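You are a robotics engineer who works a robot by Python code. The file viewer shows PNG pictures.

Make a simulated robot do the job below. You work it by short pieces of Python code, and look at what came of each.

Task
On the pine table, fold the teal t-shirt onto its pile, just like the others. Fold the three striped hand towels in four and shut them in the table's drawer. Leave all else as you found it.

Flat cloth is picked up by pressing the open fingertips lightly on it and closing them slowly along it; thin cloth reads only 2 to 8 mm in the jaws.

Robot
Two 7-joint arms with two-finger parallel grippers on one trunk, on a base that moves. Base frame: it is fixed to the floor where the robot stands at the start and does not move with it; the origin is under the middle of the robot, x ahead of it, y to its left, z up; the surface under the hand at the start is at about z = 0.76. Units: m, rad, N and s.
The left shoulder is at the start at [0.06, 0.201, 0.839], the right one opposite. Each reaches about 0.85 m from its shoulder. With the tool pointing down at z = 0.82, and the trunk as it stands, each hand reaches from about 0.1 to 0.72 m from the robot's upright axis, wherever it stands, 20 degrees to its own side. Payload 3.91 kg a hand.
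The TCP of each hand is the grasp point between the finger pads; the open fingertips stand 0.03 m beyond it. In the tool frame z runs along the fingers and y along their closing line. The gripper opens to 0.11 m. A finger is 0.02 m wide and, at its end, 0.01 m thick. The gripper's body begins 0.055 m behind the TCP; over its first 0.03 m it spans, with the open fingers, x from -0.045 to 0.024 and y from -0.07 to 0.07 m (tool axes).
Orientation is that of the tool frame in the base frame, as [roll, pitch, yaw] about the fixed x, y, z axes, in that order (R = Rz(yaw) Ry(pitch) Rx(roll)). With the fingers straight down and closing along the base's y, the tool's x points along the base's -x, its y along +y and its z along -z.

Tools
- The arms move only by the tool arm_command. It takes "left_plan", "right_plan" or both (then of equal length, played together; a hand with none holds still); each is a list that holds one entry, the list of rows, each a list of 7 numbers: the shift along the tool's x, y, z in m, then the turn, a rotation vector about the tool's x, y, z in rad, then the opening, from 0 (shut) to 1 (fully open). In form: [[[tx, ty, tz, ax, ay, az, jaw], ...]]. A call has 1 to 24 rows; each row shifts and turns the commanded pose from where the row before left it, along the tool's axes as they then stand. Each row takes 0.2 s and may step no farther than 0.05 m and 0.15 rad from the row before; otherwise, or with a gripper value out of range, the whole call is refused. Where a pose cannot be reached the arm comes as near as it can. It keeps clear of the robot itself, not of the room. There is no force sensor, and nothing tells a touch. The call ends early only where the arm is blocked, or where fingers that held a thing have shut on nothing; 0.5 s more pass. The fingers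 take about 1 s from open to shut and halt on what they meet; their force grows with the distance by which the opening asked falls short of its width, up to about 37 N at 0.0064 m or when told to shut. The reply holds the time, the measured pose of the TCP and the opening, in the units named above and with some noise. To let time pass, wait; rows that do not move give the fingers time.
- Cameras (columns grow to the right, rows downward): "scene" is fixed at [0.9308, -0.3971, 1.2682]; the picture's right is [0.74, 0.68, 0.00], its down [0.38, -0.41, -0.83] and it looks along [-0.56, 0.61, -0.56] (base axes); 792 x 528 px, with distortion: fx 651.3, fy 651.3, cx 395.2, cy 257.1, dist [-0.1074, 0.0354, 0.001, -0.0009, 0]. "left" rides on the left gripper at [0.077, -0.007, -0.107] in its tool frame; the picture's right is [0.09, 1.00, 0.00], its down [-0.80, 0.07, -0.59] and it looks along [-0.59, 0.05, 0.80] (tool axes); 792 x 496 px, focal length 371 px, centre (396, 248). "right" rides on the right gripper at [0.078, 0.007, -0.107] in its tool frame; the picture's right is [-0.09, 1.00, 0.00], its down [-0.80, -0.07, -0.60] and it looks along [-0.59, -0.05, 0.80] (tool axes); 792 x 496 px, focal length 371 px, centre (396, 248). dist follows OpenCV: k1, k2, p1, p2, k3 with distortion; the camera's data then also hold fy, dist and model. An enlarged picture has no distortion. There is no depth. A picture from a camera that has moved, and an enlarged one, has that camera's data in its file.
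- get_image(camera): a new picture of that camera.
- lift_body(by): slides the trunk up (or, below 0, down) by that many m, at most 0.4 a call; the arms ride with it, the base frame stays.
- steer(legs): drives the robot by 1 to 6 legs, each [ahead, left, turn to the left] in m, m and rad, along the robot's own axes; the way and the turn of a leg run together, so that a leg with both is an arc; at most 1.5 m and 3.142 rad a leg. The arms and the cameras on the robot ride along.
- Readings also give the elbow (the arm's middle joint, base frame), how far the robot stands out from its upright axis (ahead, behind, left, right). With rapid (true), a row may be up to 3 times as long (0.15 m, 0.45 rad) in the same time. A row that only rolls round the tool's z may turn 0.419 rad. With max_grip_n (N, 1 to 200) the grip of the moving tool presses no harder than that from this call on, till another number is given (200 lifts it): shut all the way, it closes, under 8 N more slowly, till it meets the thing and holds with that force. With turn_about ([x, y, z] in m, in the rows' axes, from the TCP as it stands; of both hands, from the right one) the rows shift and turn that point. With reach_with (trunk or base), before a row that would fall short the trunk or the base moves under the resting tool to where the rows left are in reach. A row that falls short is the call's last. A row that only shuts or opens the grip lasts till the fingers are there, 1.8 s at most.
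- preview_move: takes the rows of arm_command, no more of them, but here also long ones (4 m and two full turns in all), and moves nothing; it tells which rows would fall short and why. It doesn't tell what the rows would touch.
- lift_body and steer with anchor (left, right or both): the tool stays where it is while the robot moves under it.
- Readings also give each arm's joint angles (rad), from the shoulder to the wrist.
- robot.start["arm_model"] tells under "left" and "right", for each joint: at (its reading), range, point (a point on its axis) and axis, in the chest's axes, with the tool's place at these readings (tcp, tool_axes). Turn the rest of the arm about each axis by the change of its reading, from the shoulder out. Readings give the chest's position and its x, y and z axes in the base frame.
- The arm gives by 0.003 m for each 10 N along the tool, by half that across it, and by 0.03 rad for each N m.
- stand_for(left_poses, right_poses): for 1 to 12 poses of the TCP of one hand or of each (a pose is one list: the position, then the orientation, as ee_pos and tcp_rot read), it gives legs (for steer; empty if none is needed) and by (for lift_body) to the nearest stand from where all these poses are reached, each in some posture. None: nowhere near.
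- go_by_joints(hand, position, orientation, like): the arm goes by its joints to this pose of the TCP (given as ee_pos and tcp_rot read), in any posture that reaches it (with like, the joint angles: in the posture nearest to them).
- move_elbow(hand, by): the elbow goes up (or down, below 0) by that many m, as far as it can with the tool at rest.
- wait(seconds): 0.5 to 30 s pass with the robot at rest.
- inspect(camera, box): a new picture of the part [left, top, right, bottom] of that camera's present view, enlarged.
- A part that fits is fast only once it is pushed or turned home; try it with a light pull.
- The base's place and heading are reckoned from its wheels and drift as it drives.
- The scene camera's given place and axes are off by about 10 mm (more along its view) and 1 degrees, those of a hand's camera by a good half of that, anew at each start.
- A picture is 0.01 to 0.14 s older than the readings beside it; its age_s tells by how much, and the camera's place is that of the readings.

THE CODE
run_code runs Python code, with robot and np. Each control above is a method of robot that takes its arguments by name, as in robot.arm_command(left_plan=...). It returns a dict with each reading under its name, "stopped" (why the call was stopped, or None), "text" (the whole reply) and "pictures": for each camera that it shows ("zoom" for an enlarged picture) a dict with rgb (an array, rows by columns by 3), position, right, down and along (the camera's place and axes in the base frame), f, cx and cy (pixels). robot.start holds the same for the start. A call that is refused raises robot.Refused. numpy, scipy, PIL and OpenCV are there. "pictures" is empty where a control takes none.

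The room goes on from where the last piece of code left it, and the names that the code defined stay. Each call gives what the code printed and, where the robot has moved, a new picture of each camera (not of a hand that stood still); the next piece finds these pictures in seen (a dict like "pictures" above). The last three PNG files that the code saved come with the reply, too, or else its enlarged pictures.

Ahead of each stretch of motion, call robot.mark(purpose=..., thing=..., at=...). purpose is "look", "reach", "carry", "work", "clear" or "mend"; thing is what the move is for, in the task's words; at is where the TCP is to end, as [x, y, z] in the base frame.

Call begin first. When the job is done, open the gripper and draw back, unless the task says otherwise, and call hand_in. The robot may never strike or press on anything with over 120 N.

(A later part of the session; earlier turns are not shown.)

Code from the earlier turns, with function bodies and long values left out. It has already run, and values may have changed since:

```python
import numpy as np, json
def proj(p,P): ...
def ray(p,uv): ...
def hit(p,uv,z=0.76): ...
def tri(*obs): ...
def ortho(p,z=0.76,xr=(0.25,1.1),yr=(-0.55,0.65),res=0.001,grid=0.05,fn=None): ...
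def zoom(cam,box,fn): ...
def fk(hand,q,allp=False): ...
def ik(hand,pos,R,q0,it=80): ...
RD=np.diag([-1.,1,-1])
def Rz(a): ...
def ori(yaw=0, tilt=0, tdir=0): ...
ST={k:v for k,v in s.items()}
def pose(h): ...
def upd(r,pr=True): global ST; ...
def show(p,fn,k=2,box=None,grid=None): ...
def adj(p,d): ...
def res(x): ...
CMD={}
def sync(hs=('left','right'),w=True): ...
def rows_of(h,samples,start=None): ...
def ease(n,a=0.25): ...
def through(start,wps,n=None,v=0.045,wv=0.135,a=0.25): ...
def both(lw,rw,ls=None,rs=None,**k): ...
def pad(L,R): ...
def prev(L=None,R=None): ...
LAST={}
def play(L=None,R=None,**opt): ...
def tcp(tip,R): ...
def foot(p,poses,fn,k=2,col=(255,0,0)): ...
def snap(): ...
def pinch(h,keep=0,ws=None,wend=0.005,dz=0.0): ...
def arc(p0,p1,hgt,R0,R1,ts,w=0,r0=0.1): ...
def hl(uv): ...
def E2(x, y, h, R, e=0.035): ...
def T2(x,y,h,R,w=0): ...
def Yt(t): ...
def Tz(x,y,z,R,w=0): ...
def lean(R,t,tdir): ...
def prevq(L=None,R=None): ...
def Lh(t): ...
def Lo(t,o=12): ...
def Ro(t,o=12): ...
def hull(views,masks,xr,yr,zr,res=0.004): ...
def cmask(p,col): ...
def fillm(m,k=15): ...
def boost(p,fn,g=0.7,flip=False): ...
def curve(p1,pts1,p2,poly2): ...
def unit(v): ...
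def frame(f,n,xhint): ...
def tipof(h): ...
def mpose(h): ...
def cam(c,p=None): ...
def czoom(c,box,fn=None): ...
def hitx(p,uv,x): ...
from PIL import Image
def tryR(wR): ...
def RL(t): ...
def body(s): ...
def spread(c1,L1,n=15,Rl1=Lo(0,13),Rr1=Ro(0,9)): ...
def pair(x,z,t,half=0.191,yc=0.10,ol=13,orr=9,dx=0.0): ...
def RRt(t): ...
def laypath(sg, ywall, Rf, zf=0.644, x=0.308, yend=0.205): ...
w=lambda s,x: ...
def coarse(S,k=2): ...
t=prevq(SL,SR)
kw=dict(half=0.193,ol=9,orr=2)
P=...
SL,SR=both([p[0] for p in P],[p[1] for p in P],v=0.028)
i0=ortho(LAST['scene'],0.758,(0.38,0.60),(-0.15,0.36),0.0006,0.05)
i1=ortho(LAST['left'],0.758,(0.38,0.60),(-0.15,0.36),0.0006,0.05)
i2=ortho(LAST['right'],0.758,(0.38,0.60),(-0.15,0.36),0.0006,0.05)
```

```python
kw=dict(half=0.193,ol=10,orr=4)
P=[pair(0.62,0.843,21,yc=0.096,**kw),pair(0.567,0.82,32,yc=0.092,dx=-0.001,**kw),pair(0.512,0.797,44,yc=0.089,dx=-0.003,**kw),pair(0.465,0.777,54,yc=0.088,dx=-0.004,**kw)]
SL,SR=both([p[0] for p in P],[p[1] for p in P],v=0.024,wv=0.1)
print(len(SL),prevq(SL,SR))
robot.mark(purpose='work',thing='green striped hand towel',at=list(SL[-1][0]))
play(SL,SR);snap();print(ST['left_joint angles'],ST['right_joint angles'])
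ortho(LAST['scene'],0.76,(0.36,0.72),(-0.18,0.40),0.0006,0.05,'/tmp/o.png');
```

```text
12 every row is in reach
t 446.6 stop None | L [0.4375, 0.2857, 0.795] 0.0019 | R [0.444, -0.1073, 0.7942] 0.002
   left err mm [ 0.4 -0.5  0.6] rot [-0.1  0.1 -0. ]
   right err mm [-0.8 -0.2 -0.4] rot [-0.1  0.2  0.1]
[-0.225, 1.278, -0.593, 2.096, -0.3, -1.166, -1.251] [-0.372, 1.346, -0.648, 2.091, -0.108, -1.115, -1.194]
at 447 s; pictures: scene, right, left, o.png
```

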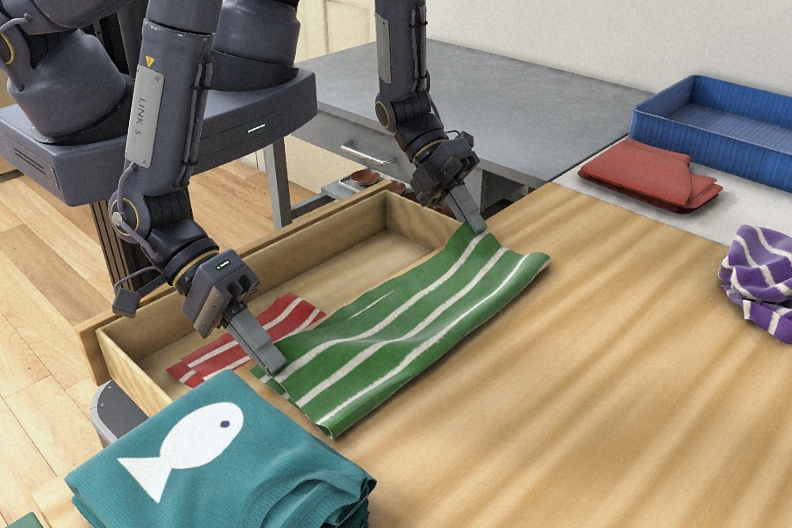

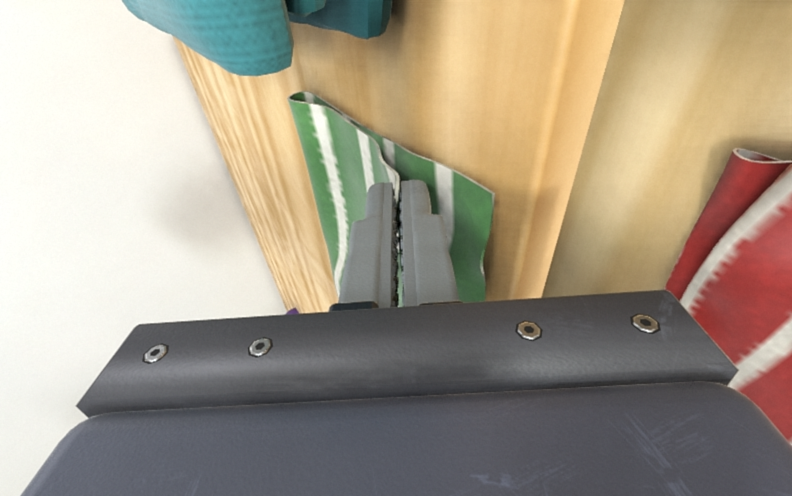

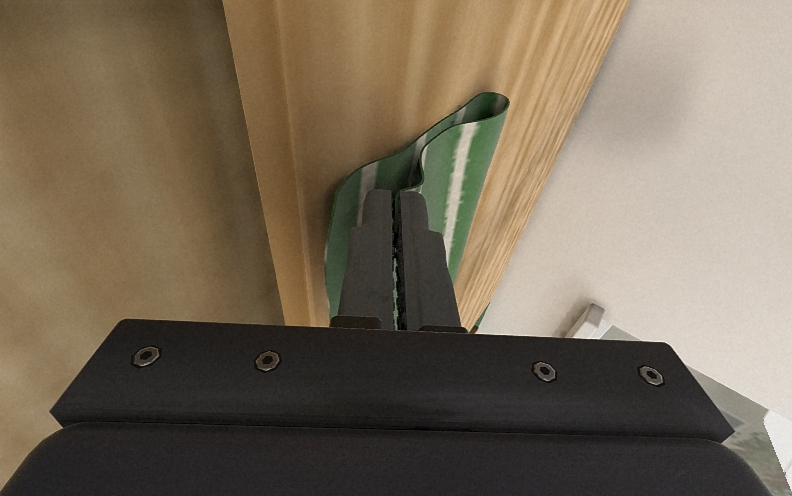

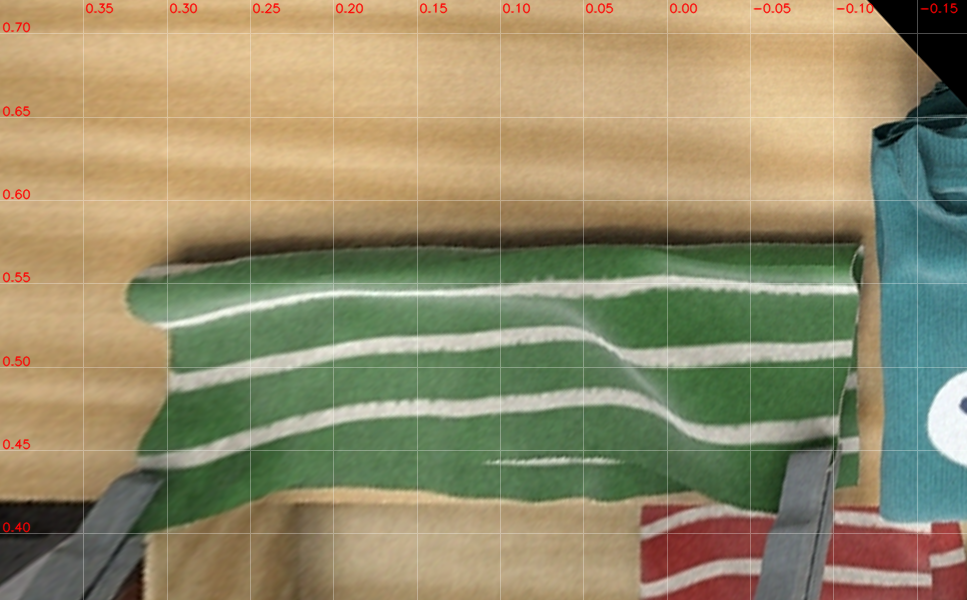

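```python
kw=dict(half=0.1945,ol=10,orr=4)
P=[pair(0.458,0.778,55,yc=0.088,dx=-0.003,**kw),pair(0.451,0.777,56,yc=0.088,dx=-0.002,**kw)]
SL=[p[0] for p in P];SR=[p[1] for p in P]
robot.mark(purpose='work',thing='green striped hand towel',at=list(SL[-1][0]))
play(SL,SR);snap()
ortho(LAST['scene'],0.76,(0.36,0.72),(-0.18,0.40),0.0006,0.05,'/tmp/o.png');z1=czoom('scene',[230,200,570,450],'/tmp/a.png')
```

```text
t 447.4 stop None | L [0.4249, 0.2871, 0.7933] 0.0019 | R [0.4279, -0.1085, 0.7941] 0.002
   left err mm [ 0.4 -0.6 -0.2] rot [-0.2 -0.1  0. ]
   right err mm [-0.3  0.1  0.4] rot [-0.1 -0.   0.1]
at 448 s; pictures: scene, right, left, o.png, a.png
```

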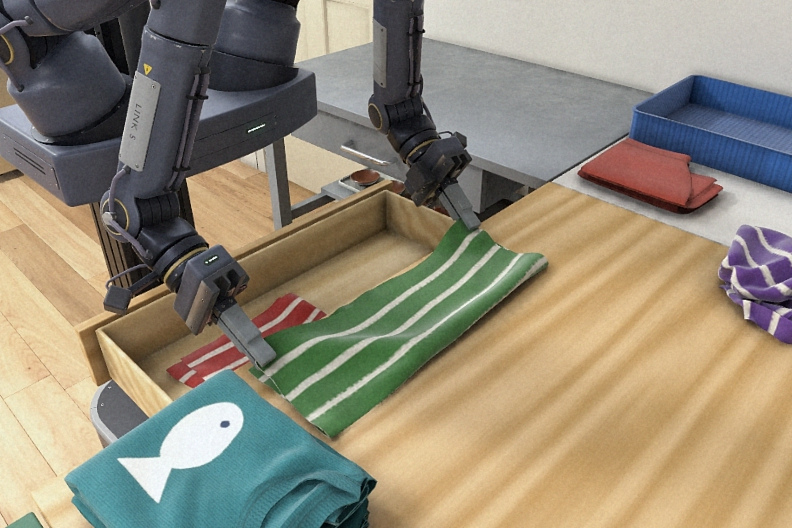

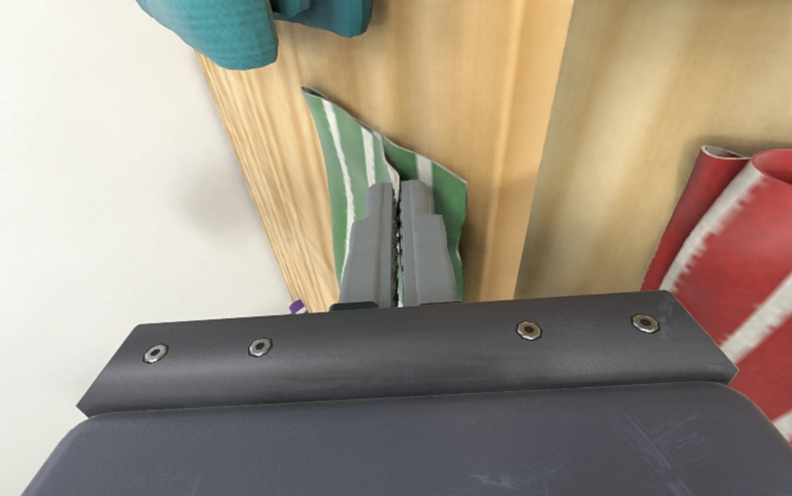

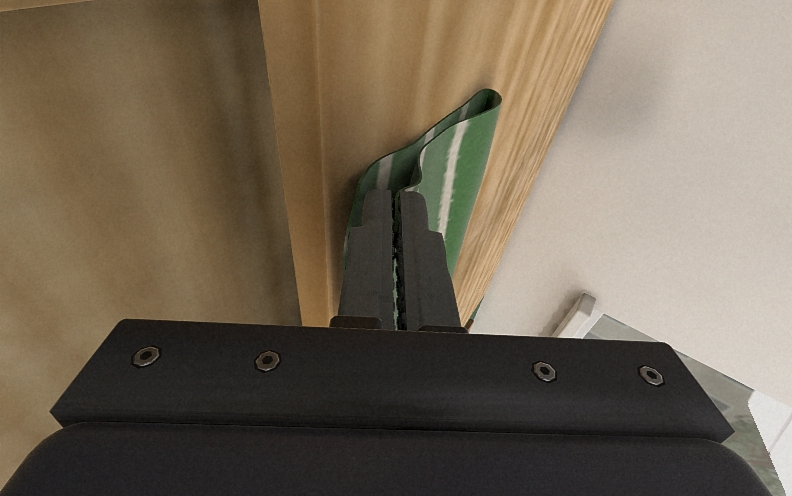

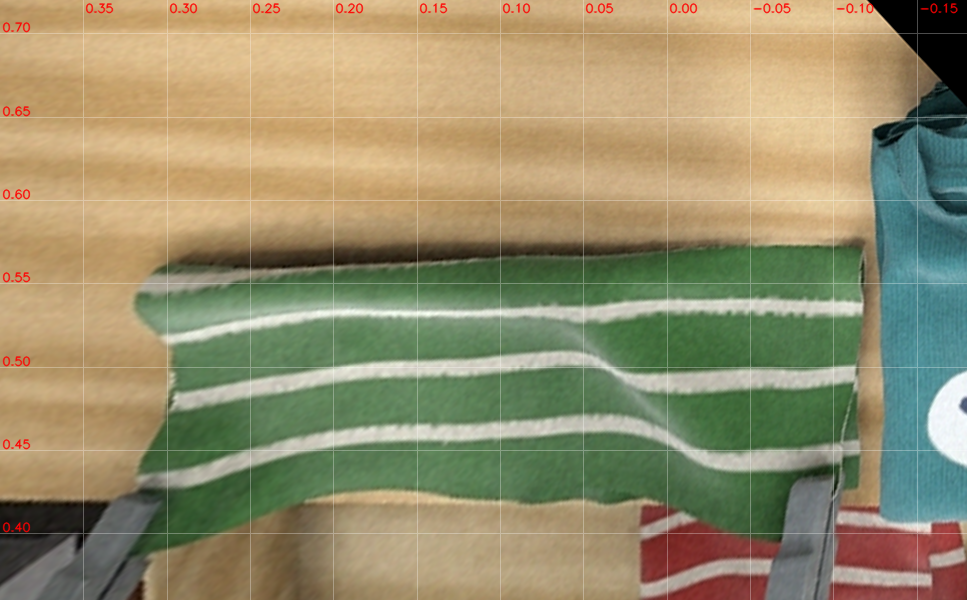

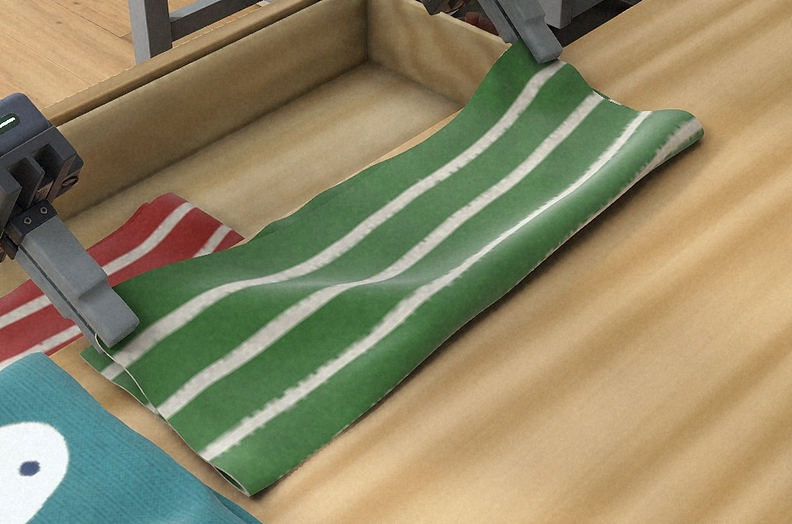

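```python
wd=lambda s,x:(s[0],s[1],x)
pl,pr=pair(0.452,0.777,56,yc=0.088,dx=-0.002,**kw)
relL=[wd(pl,0.02)];relR=[wd(pr,0.02)]
a1,a2_=pair(0.430,0.786,55,yc=0.088,dx=-0.002,**kw),pair(0.402,0.812,50,yc=0.088,dx=-0.002,**kw)
RR=through(relR[-1],[wd(a1[1],0.022),wd(a2_[1],0.03),Tz(0.42,-0.04,0.865,lean(ori(55,3,90),25,0),0.04),Tz(0.475,0.088,0.88,RD,0.055)],v=0.04)
LL=through(relL[-1],[wd(a1[0],0.022),wd(a2_[0],0.03),Tz(0.385,0.39,0.90,Lo(25,20),0.06),Tz(0.35,0.58,1.0,ori(-90,25,-90),0.10)],v=0.04)
SL,SR=relL+LL,relR+RR
print(len(SL),len(SR),prevq(SL,SR))
robot.mark(purpose='clear',thing='green striped hand towel',at=list(SR[-1][0]))
play(SL,SR);snap();print(ST['left_joint angles'],ST['right_joint angles'])
ortho(LAST['right'],0.76,(0.38,0.68),(-0.18,0.40),0.0006,0.05,'/tmp/o.png');z1=czoom('scene',[230,200,570,450],'/tmp/a.png')
```

```text
14 19 every row is in reach
t 452.6 stop None | L [0.3501, 0.5923, 1.0259] 0.1004 | R [0.4741, 0.0881, 0.9101] 0.0546
   left err mm [ 0.1 -0.4 -1.3] rot [-0.2 -0.1 -0.2]
   right err mm [-0.9  0.1  0.1] rot [-0.2 -0.   0.5]
[0.171, 0.728, -1.11, 1.236, -2.466, -1.618, 0.389] [-0.84, 1.196, -0.787, 1.351, 0.494, 0.962, 0.087]
at 453 s; pictures: scene, right, left, o.png, a.png
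```

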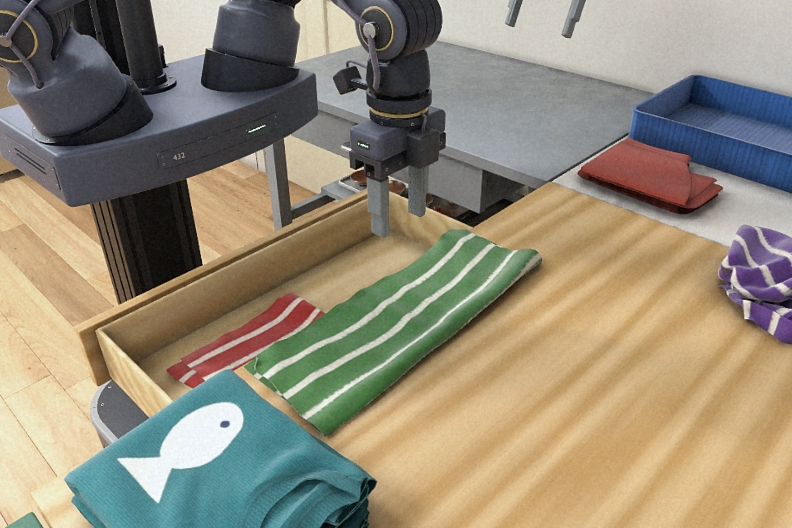

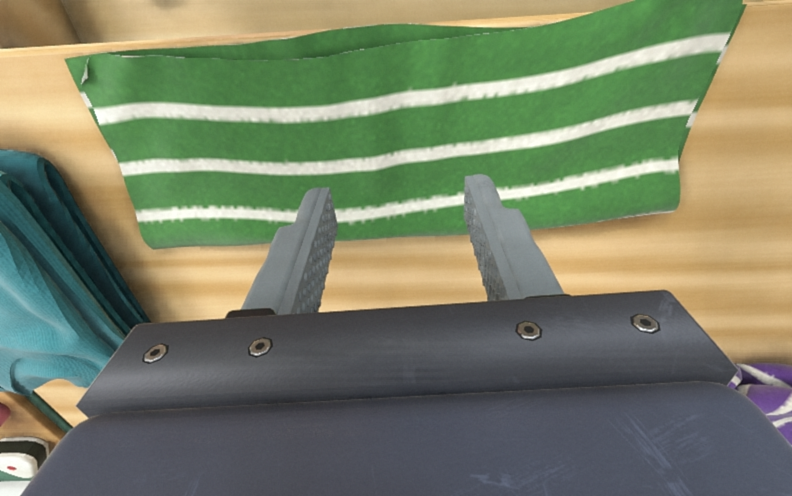

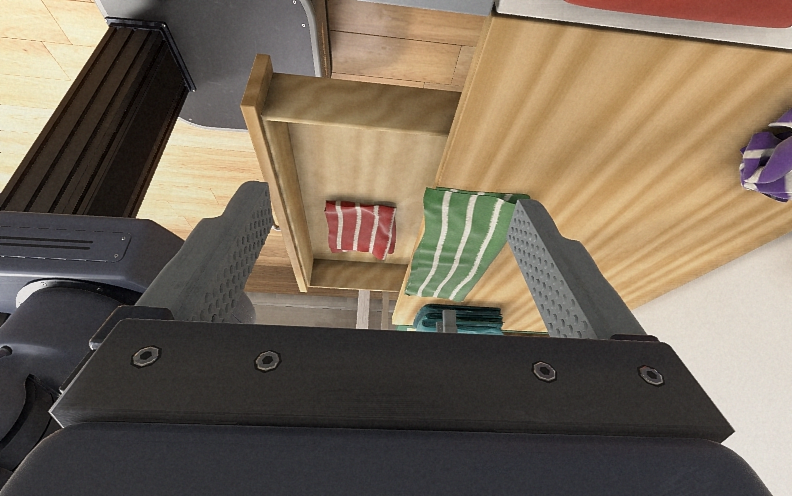

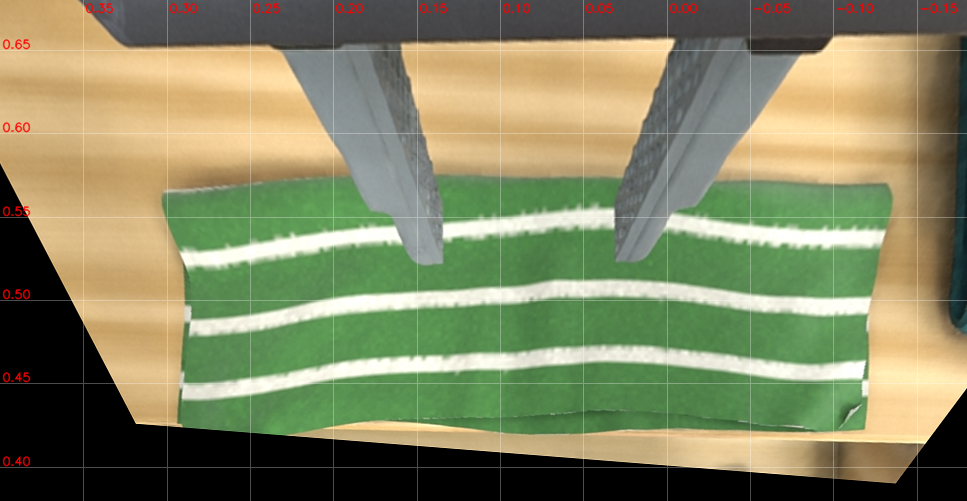

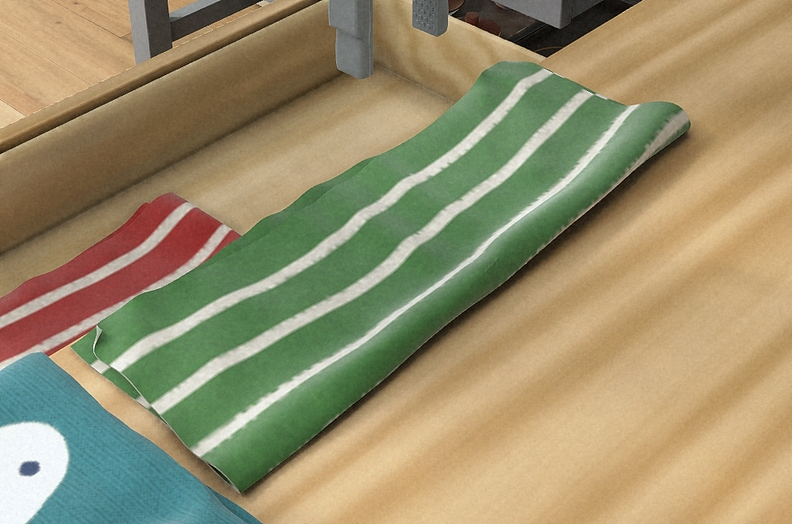

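```python
Rp=ori(0,0,0);px,py=0.502,0.0845
S=through(CMD['right'],[Tz(0.498,py,0.80,Rp,0.055),Tz(px,py,0.772,Rp,0.055)],v=0.04)+[Tz(px,py,0.763,Rp,0.055),Tz(px,py,0.7565,Rp,0.055)]
S+=[Tz(px,py,0.7565-0.00005*(i+1),Rp,w_) for i,w_ in enumerate([0.050,0.045,0.040,0.035,0.030,0.025,0.021])]
print(prevq(None,S))
robot.mark(purpose='work',thing='green striped hand towel',at=list(S[-1][0]))
play(None,S);snap()
z1=czoom('scene',[320,240,500,370],'/tmp/a.png');z2=czoom('left',[390,170,550,290],'/tmp/b.png')
```

```text
every row is in reach
t 455.7 stop None | L [0.3499, 0.5924, 1.026] 0.1004 | R [0.5023, 0.0848, 0.7919] 0.0208
   right err mm [0.3 0.3 5.8] rot [-0.  -0.4  0.4]
at 456 s; pictures: scene, right, a.png, b.png
```

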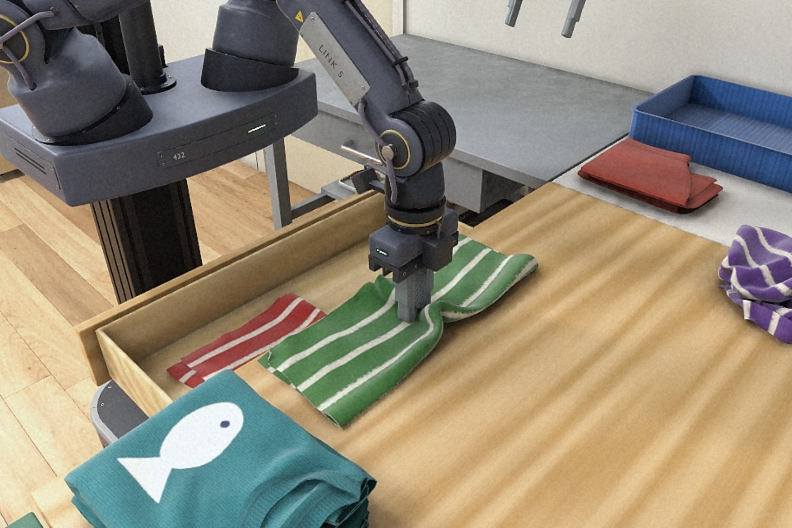

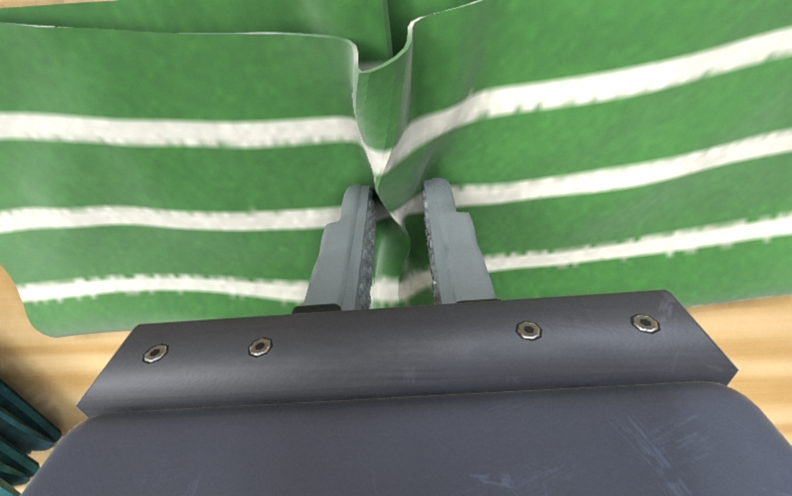

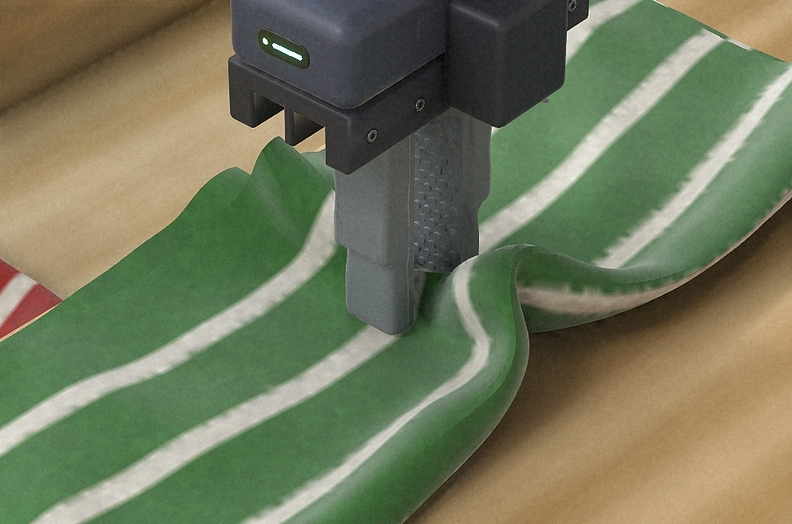

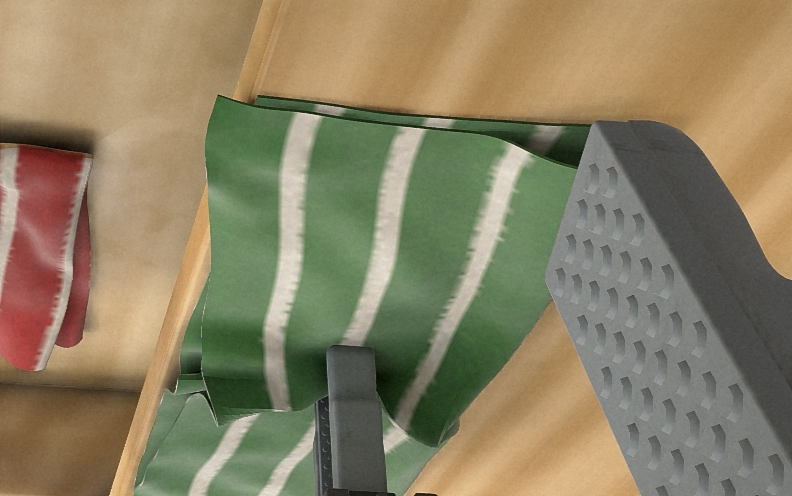

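```python
S=[Tz(px,py,0.766,Rp,0.021),Tz(px,py,0.776,Rp,0.03),Tz(px,py,0.778,Rp,0.066),Tz(px,py,0.778,Rp,0.066),Tz(px,py,0.778,Rp,0.066),Tz(px,py,0.764,Rp,0.066),Tz(px,py,0.7565,Rp,0.066)]
S+=[Tz(px,py,0.7565-0.00005*(i+1),Rp,w_) for i,w_ in enumerate([0.061,0.056,0.051,0.046,0.041,0.036,0.031])]
play(None,S);snap()
z1=czoom('scene',[320,240,500,370],'/tmp/a.png');z2=czoom('left',[390,170,550,290],'/tmp/b.png')
```

```text
t 460.5 stop None | L [0.35, 0.5928, 1.0263] 0.1004 | R [0.5018, 0.0851, 0.7918] 0.0288
   right err mm [-0.2  0.6  5.6] rot [-0.  -0.3  0.3]
at 461 s; pictures: scene, right, a.png, b.png
```

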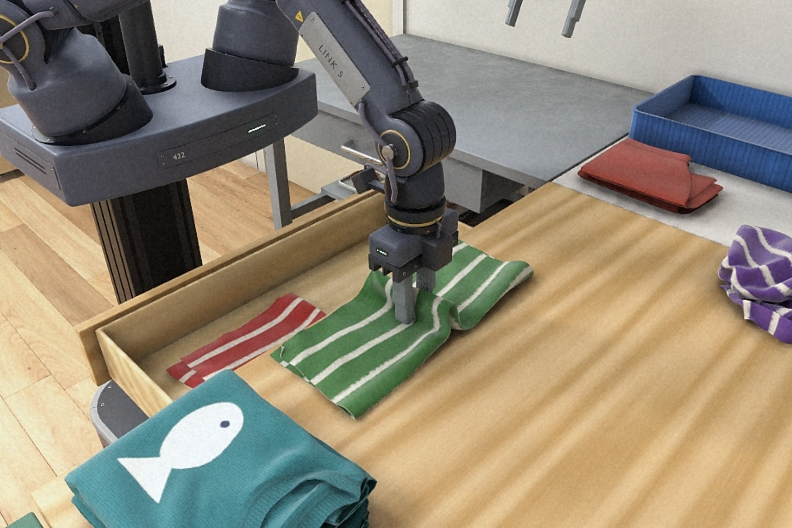

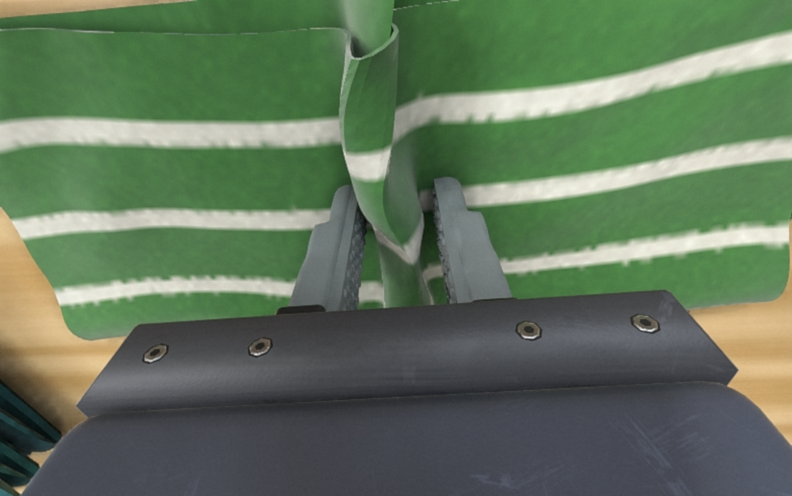

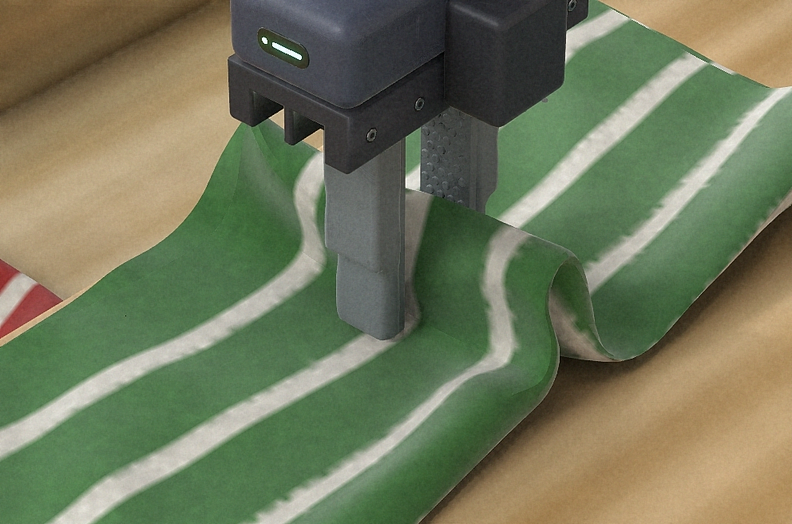

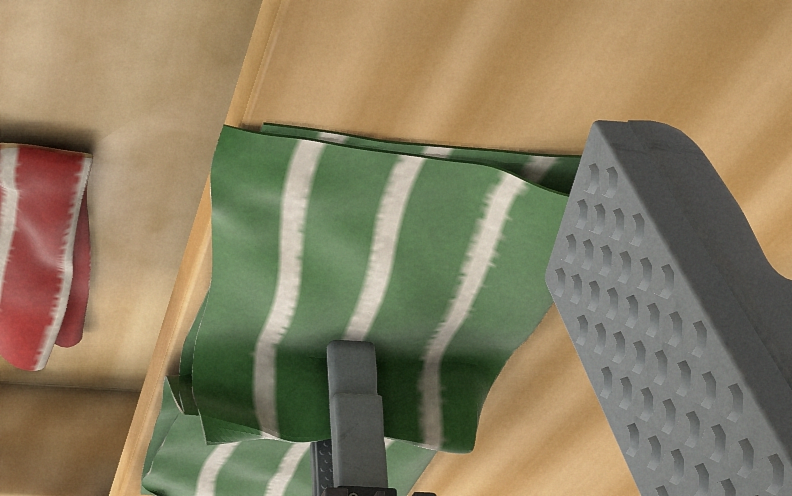

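```python
S=[Tz(px,py,0.7561-0.00005*i,Rp,w_) for i,w_ in enumerate([0.024,0.019,0.014])]+[Tz(px,py,0.757,Rp,0),Tz(px,py,0.7571,Rp,0)]
play(None,S);snap()
z1=czoom('scene',[320,240,500,370],'/tmp/a.png');z2=czoom('left',[390,170,550,290],'/tmp/b.png')
```

```text
t 462.7 stop None | L [0.3501, 0.5927, 1.0263] 0.1004 | R [0.5024, 0.0845, 0.7919] 0.0044
   right err mm [0.4 0.  4.8] rot [-0.1 -0.2  0.4]
at 463 s; pictures: scene, right, a.png, b.png
```

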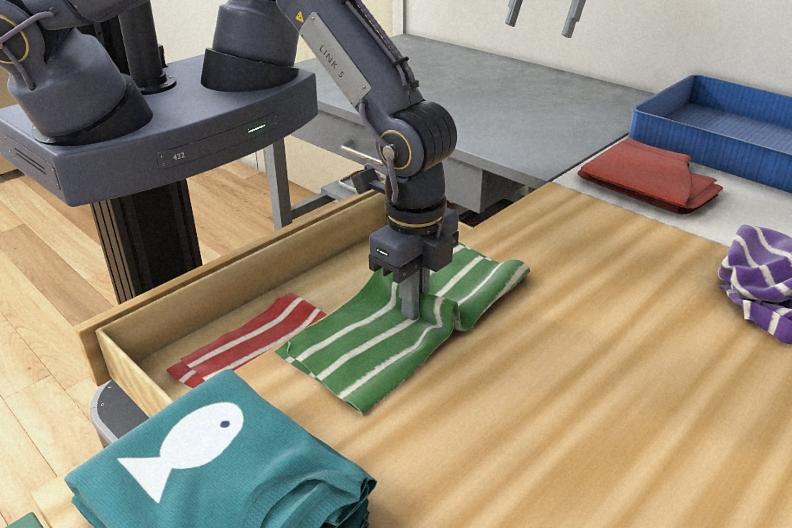

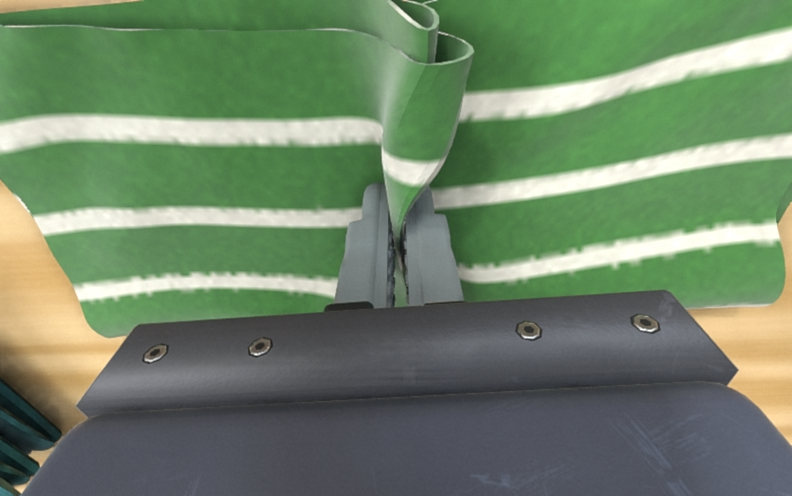

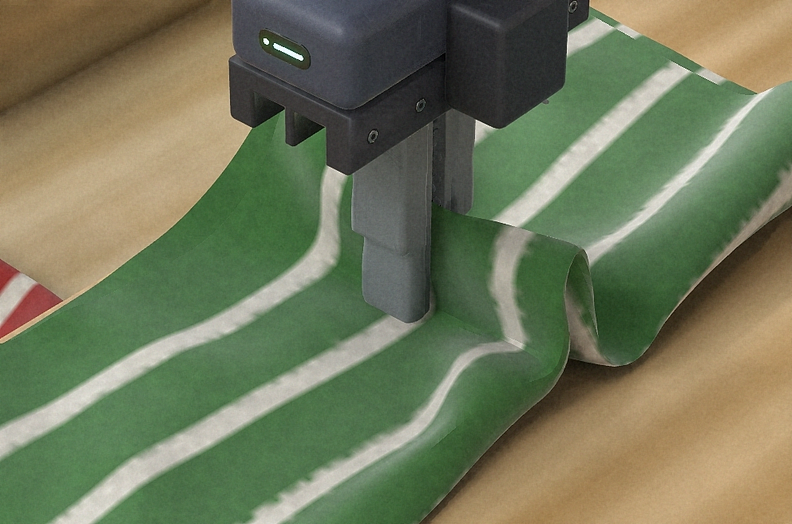

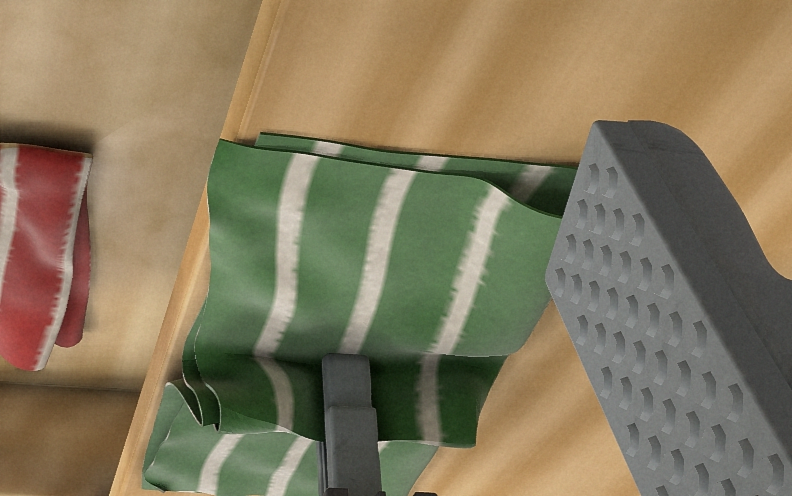

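```python
S=through(CMD['right'],[Tz(px,py,0.86,Rp),Tz(0.495,0.095,0.945,Rp),Tz(0.41,0.24,0.975,RD),Tz(0.33,0.375,0.955,RD),Tz(0.312,0.425,0.925,RD)],v=0.032)
print(len(S),prevq(None,S[:24]))
robot.mark(purpose='carry',thing='green striped hand towel',at=list(S[-1][0]))
play(None,S);robot.wait(seconds=0.6);snap();print(ST['right_joint angles'])
zs=czoom('scene',[400,50,530,215],'/tmp/a.png');zl=czoom('left',[240,50,460,310],'/tmp/b.png')
```

```text
21 every row is in reach
t 467.3 stop None | L [0.3503, 0.5928, 1.0262] 0.1004 | R [0.3096, 0.4246, 0.9559] 0.0041
   right err mm [-2.4 -0.4  0.9] rot [-0.2 -0.1  0.3]
[-1.251, 1.548, -0.719, 0.623, 0.567, 1.401, 0.88]
at 469 s; pictures: scene, right, a.png, b.png
```

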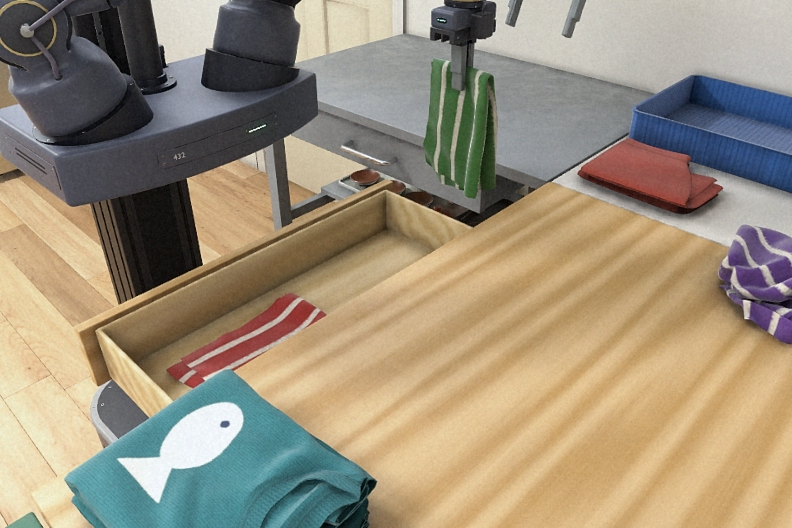

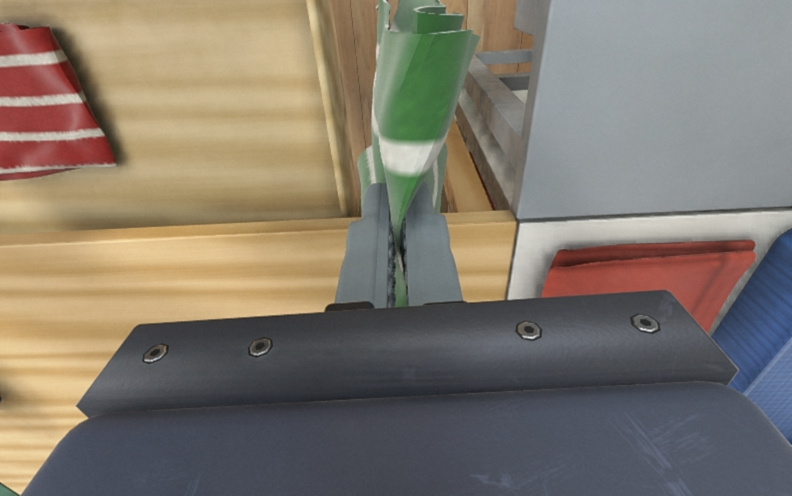

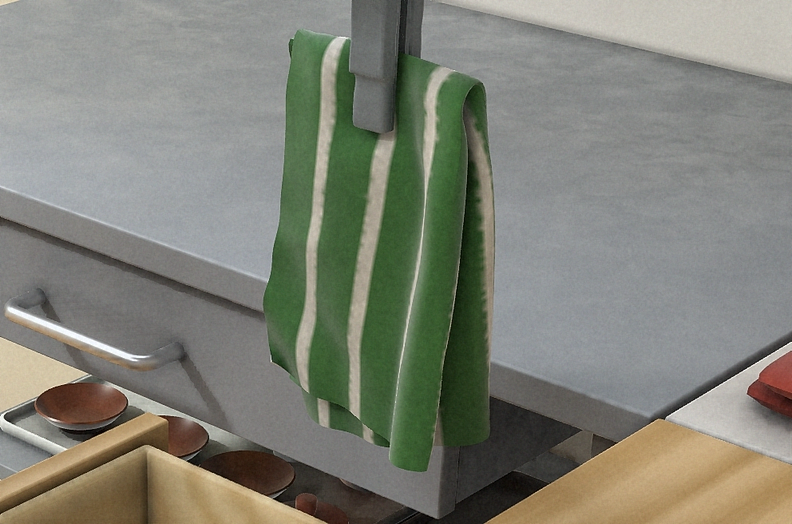

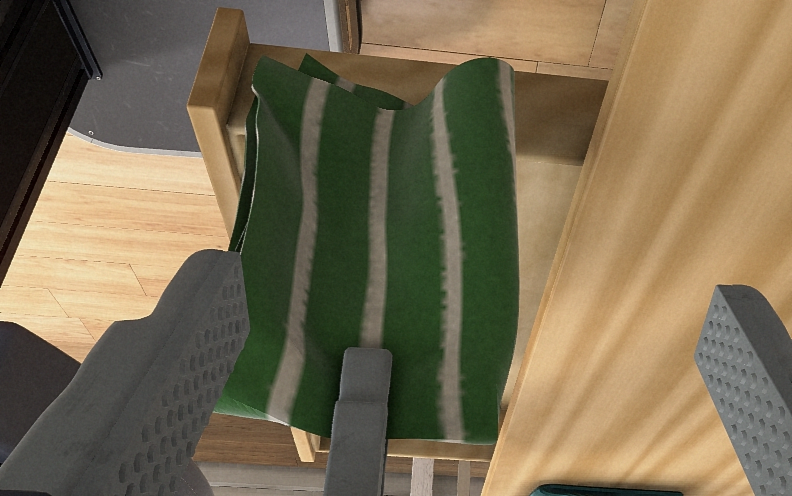

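```python
xg=0.312
W=[Tz(xg,0.423,0.868,RRt(0)),Tz(xg,0.382,0.85,RRt(2)),Tz(xg,0.32,0.828,RRt(10)),Tz(xg,0.275,0.807,RRt(17)),Tz(xg,0.24,0.786,RRt(24)),Tz(xg,0.212,0.768,RRt(29))]
S=through(CMD['right'],W,v=0.022,wv=0.1);print(len(S),prevq(None,S))
robot.mark(purpose='carry',thing='green striped hand towel',at=list(S[-1][0]))
play(None,S);snap();print(ST['right_joint angles'])
z1=czoom('scene',[290,130,490,290],'/tmp/a.png');zl=czoom('left',[250,90,470,250],'/tmp/b.png')
```

```text
17 every row is in reach
t 472.6 stop None | L [0.3502, 0.5929, 1.0261] 0.1004 | R [0.3112, 0.1964, 0.7953] 0.0041
   right err mm [-0.8 -1.1  1.1] rot [-0.1  0.1  0.3]
[-0.368, 1.199, 0.122, 1.862, 0.908, 0.037, -0.503]
at 473 s; pictures: scene, right, a.png, b.png
```

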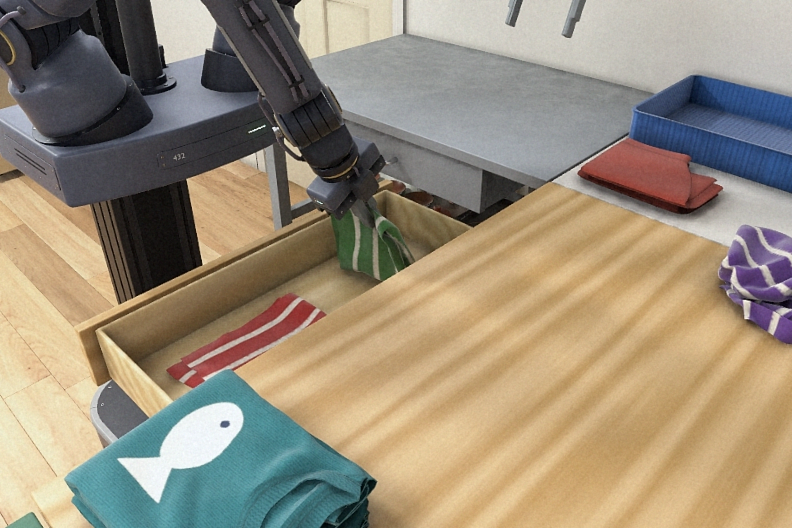

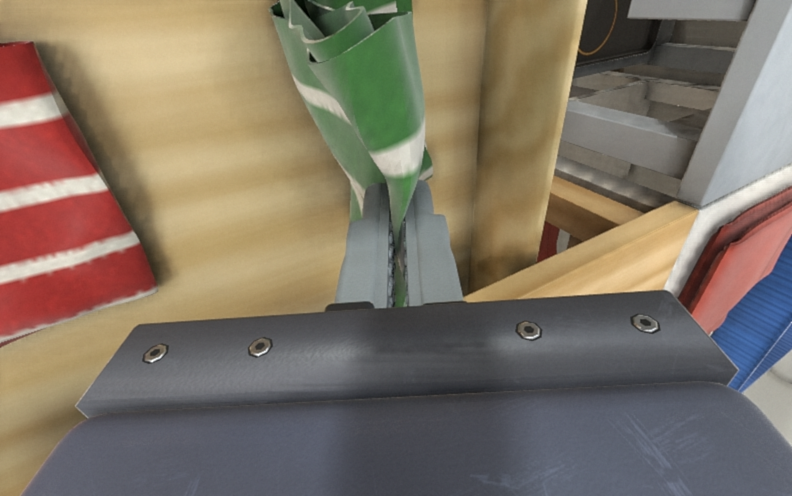

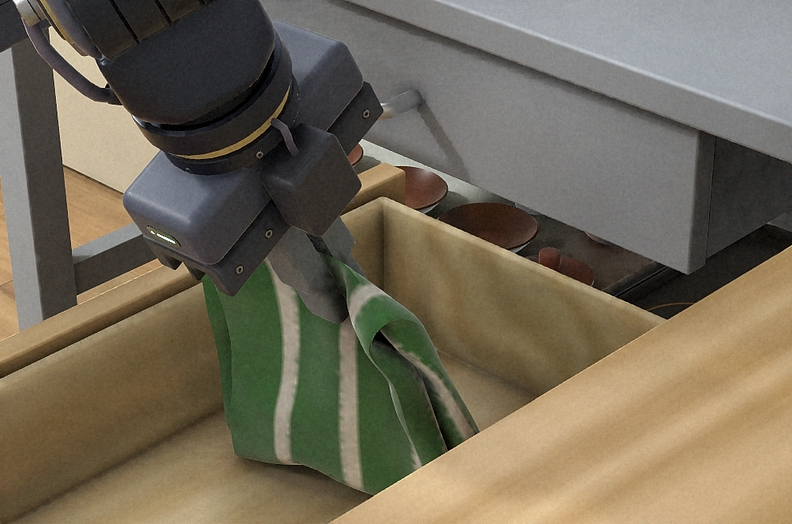

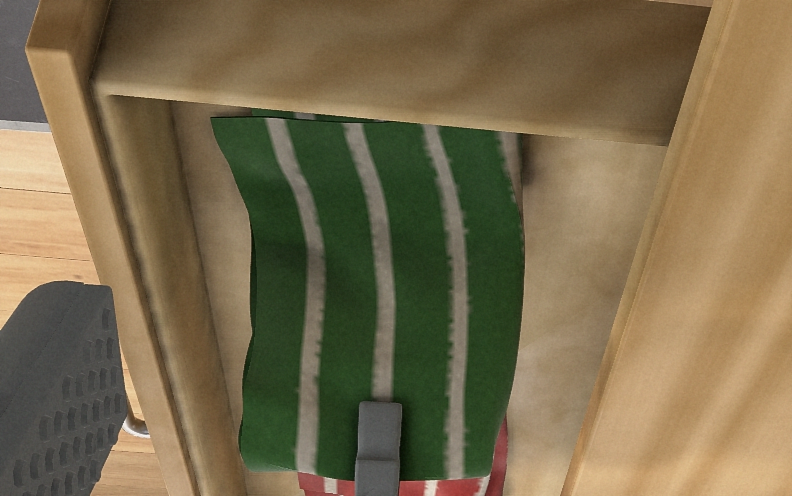

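```python
print(np.round(hit(zl,(212,117),0.652),3),np.round(hit(LAST['right'],(411,12),0.652),3))
W=[Tz(xg,0.185,0.735,RRt(37)),Tz(xg,0.155,0.695,RRt(44)),Tz(xg,0.138,0.671,RRt(45))]
S=through(CMD['right'],W,v=0.02,wv=0.1);print(len(S),prevq(None,S))
robot.mark(purpose='carry',thing='green striped hand towel',at=list(S[-1][0]))
play(None,S);snap();print(ST['right_joint angles'])
z1=czoom('scene',[290,170,470,310],'/tmp/a.png');zl=czoom('left',[250,90,470,250],'/tmp/b.png')
```

```text
[0.219 0.283 0.652] [0.253 0.291 0.652]
8 every row is in reach
t 474.7 stop None | L [0.3502, 0.5925, 1.0263] 0.1004 | R [0.3109, 0.1152, 0.6934] 0.0041
   right err mm [-1.1 -1.6  1.2] rot [-0.1 -0.   0.4]
[0.435, 1.538, 0.403, 1.789, 0.443, -0.007, -0.834]
at 475 s; pictures: scene, right, a.png, b.png
```

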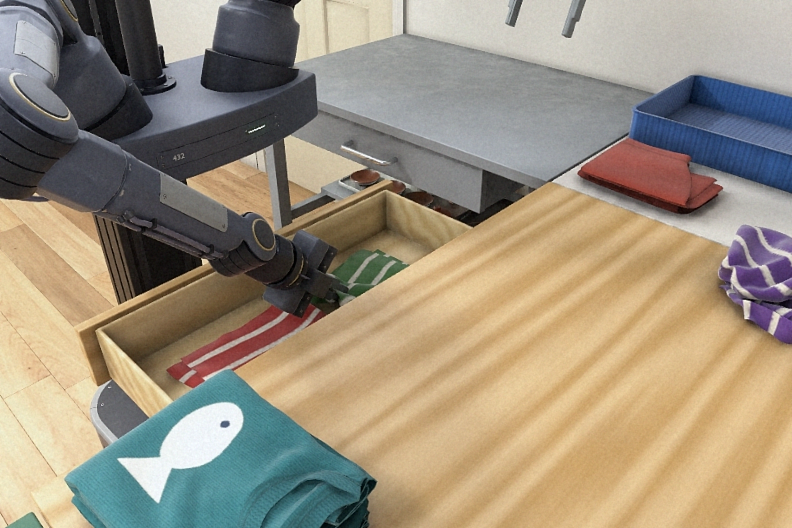

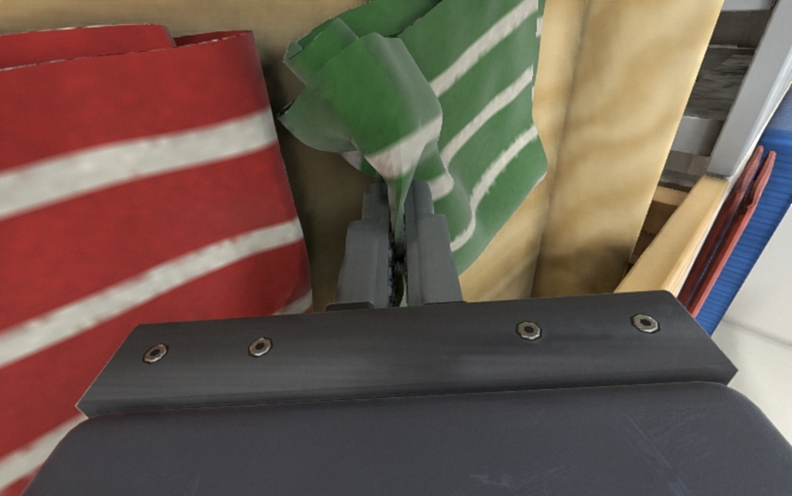

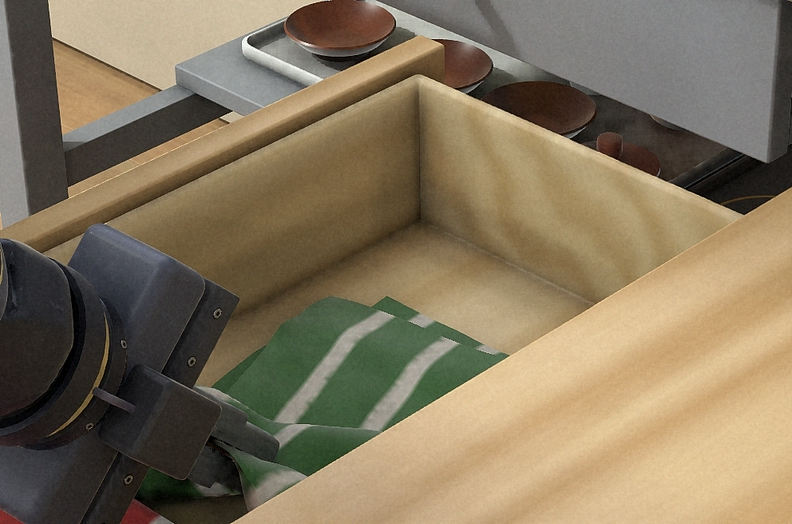

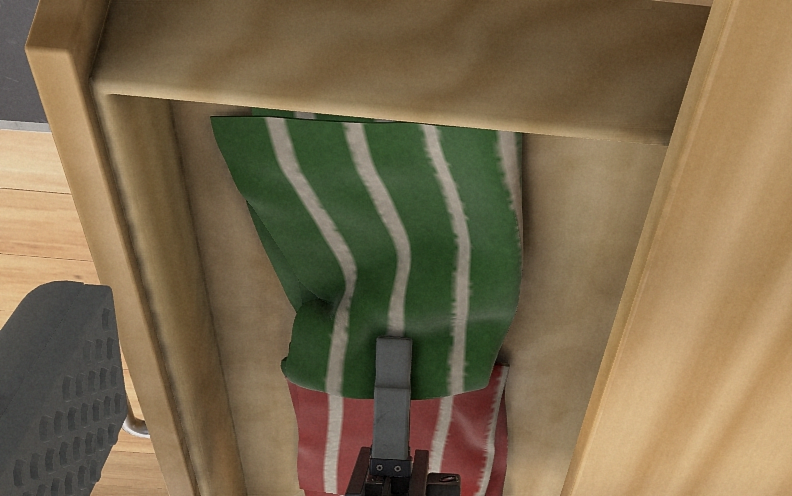

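```python
S=[Tz(0.308,0.130,0.678,RRt(45)),Tz(0.303,0.119,0.681,RRt(45)),Tz(0.300,0.111,0.679,RRt(45))]
robot.mark(purpose='carry',thing='green striped hand towel',at=list(S[-1][0]))
play(None,S);snap()
z1=czoom('scene',[290,170,470,310],'/tmp/a.png');zl=czoom('left',[250,90,470,250],'/tmp/b.png')
```

```text
t 476.3 stop None | L [0.3502, 0.5924, 1.0263] 0.1004 | R [0.2989, 0.089, 0.7009] 0.0041
   right err mm [-1.1 -0.8  0.7] rot [-0.2 -0.   0.3]
at 476 s; pictures: scene, right, a.png, b.png
```

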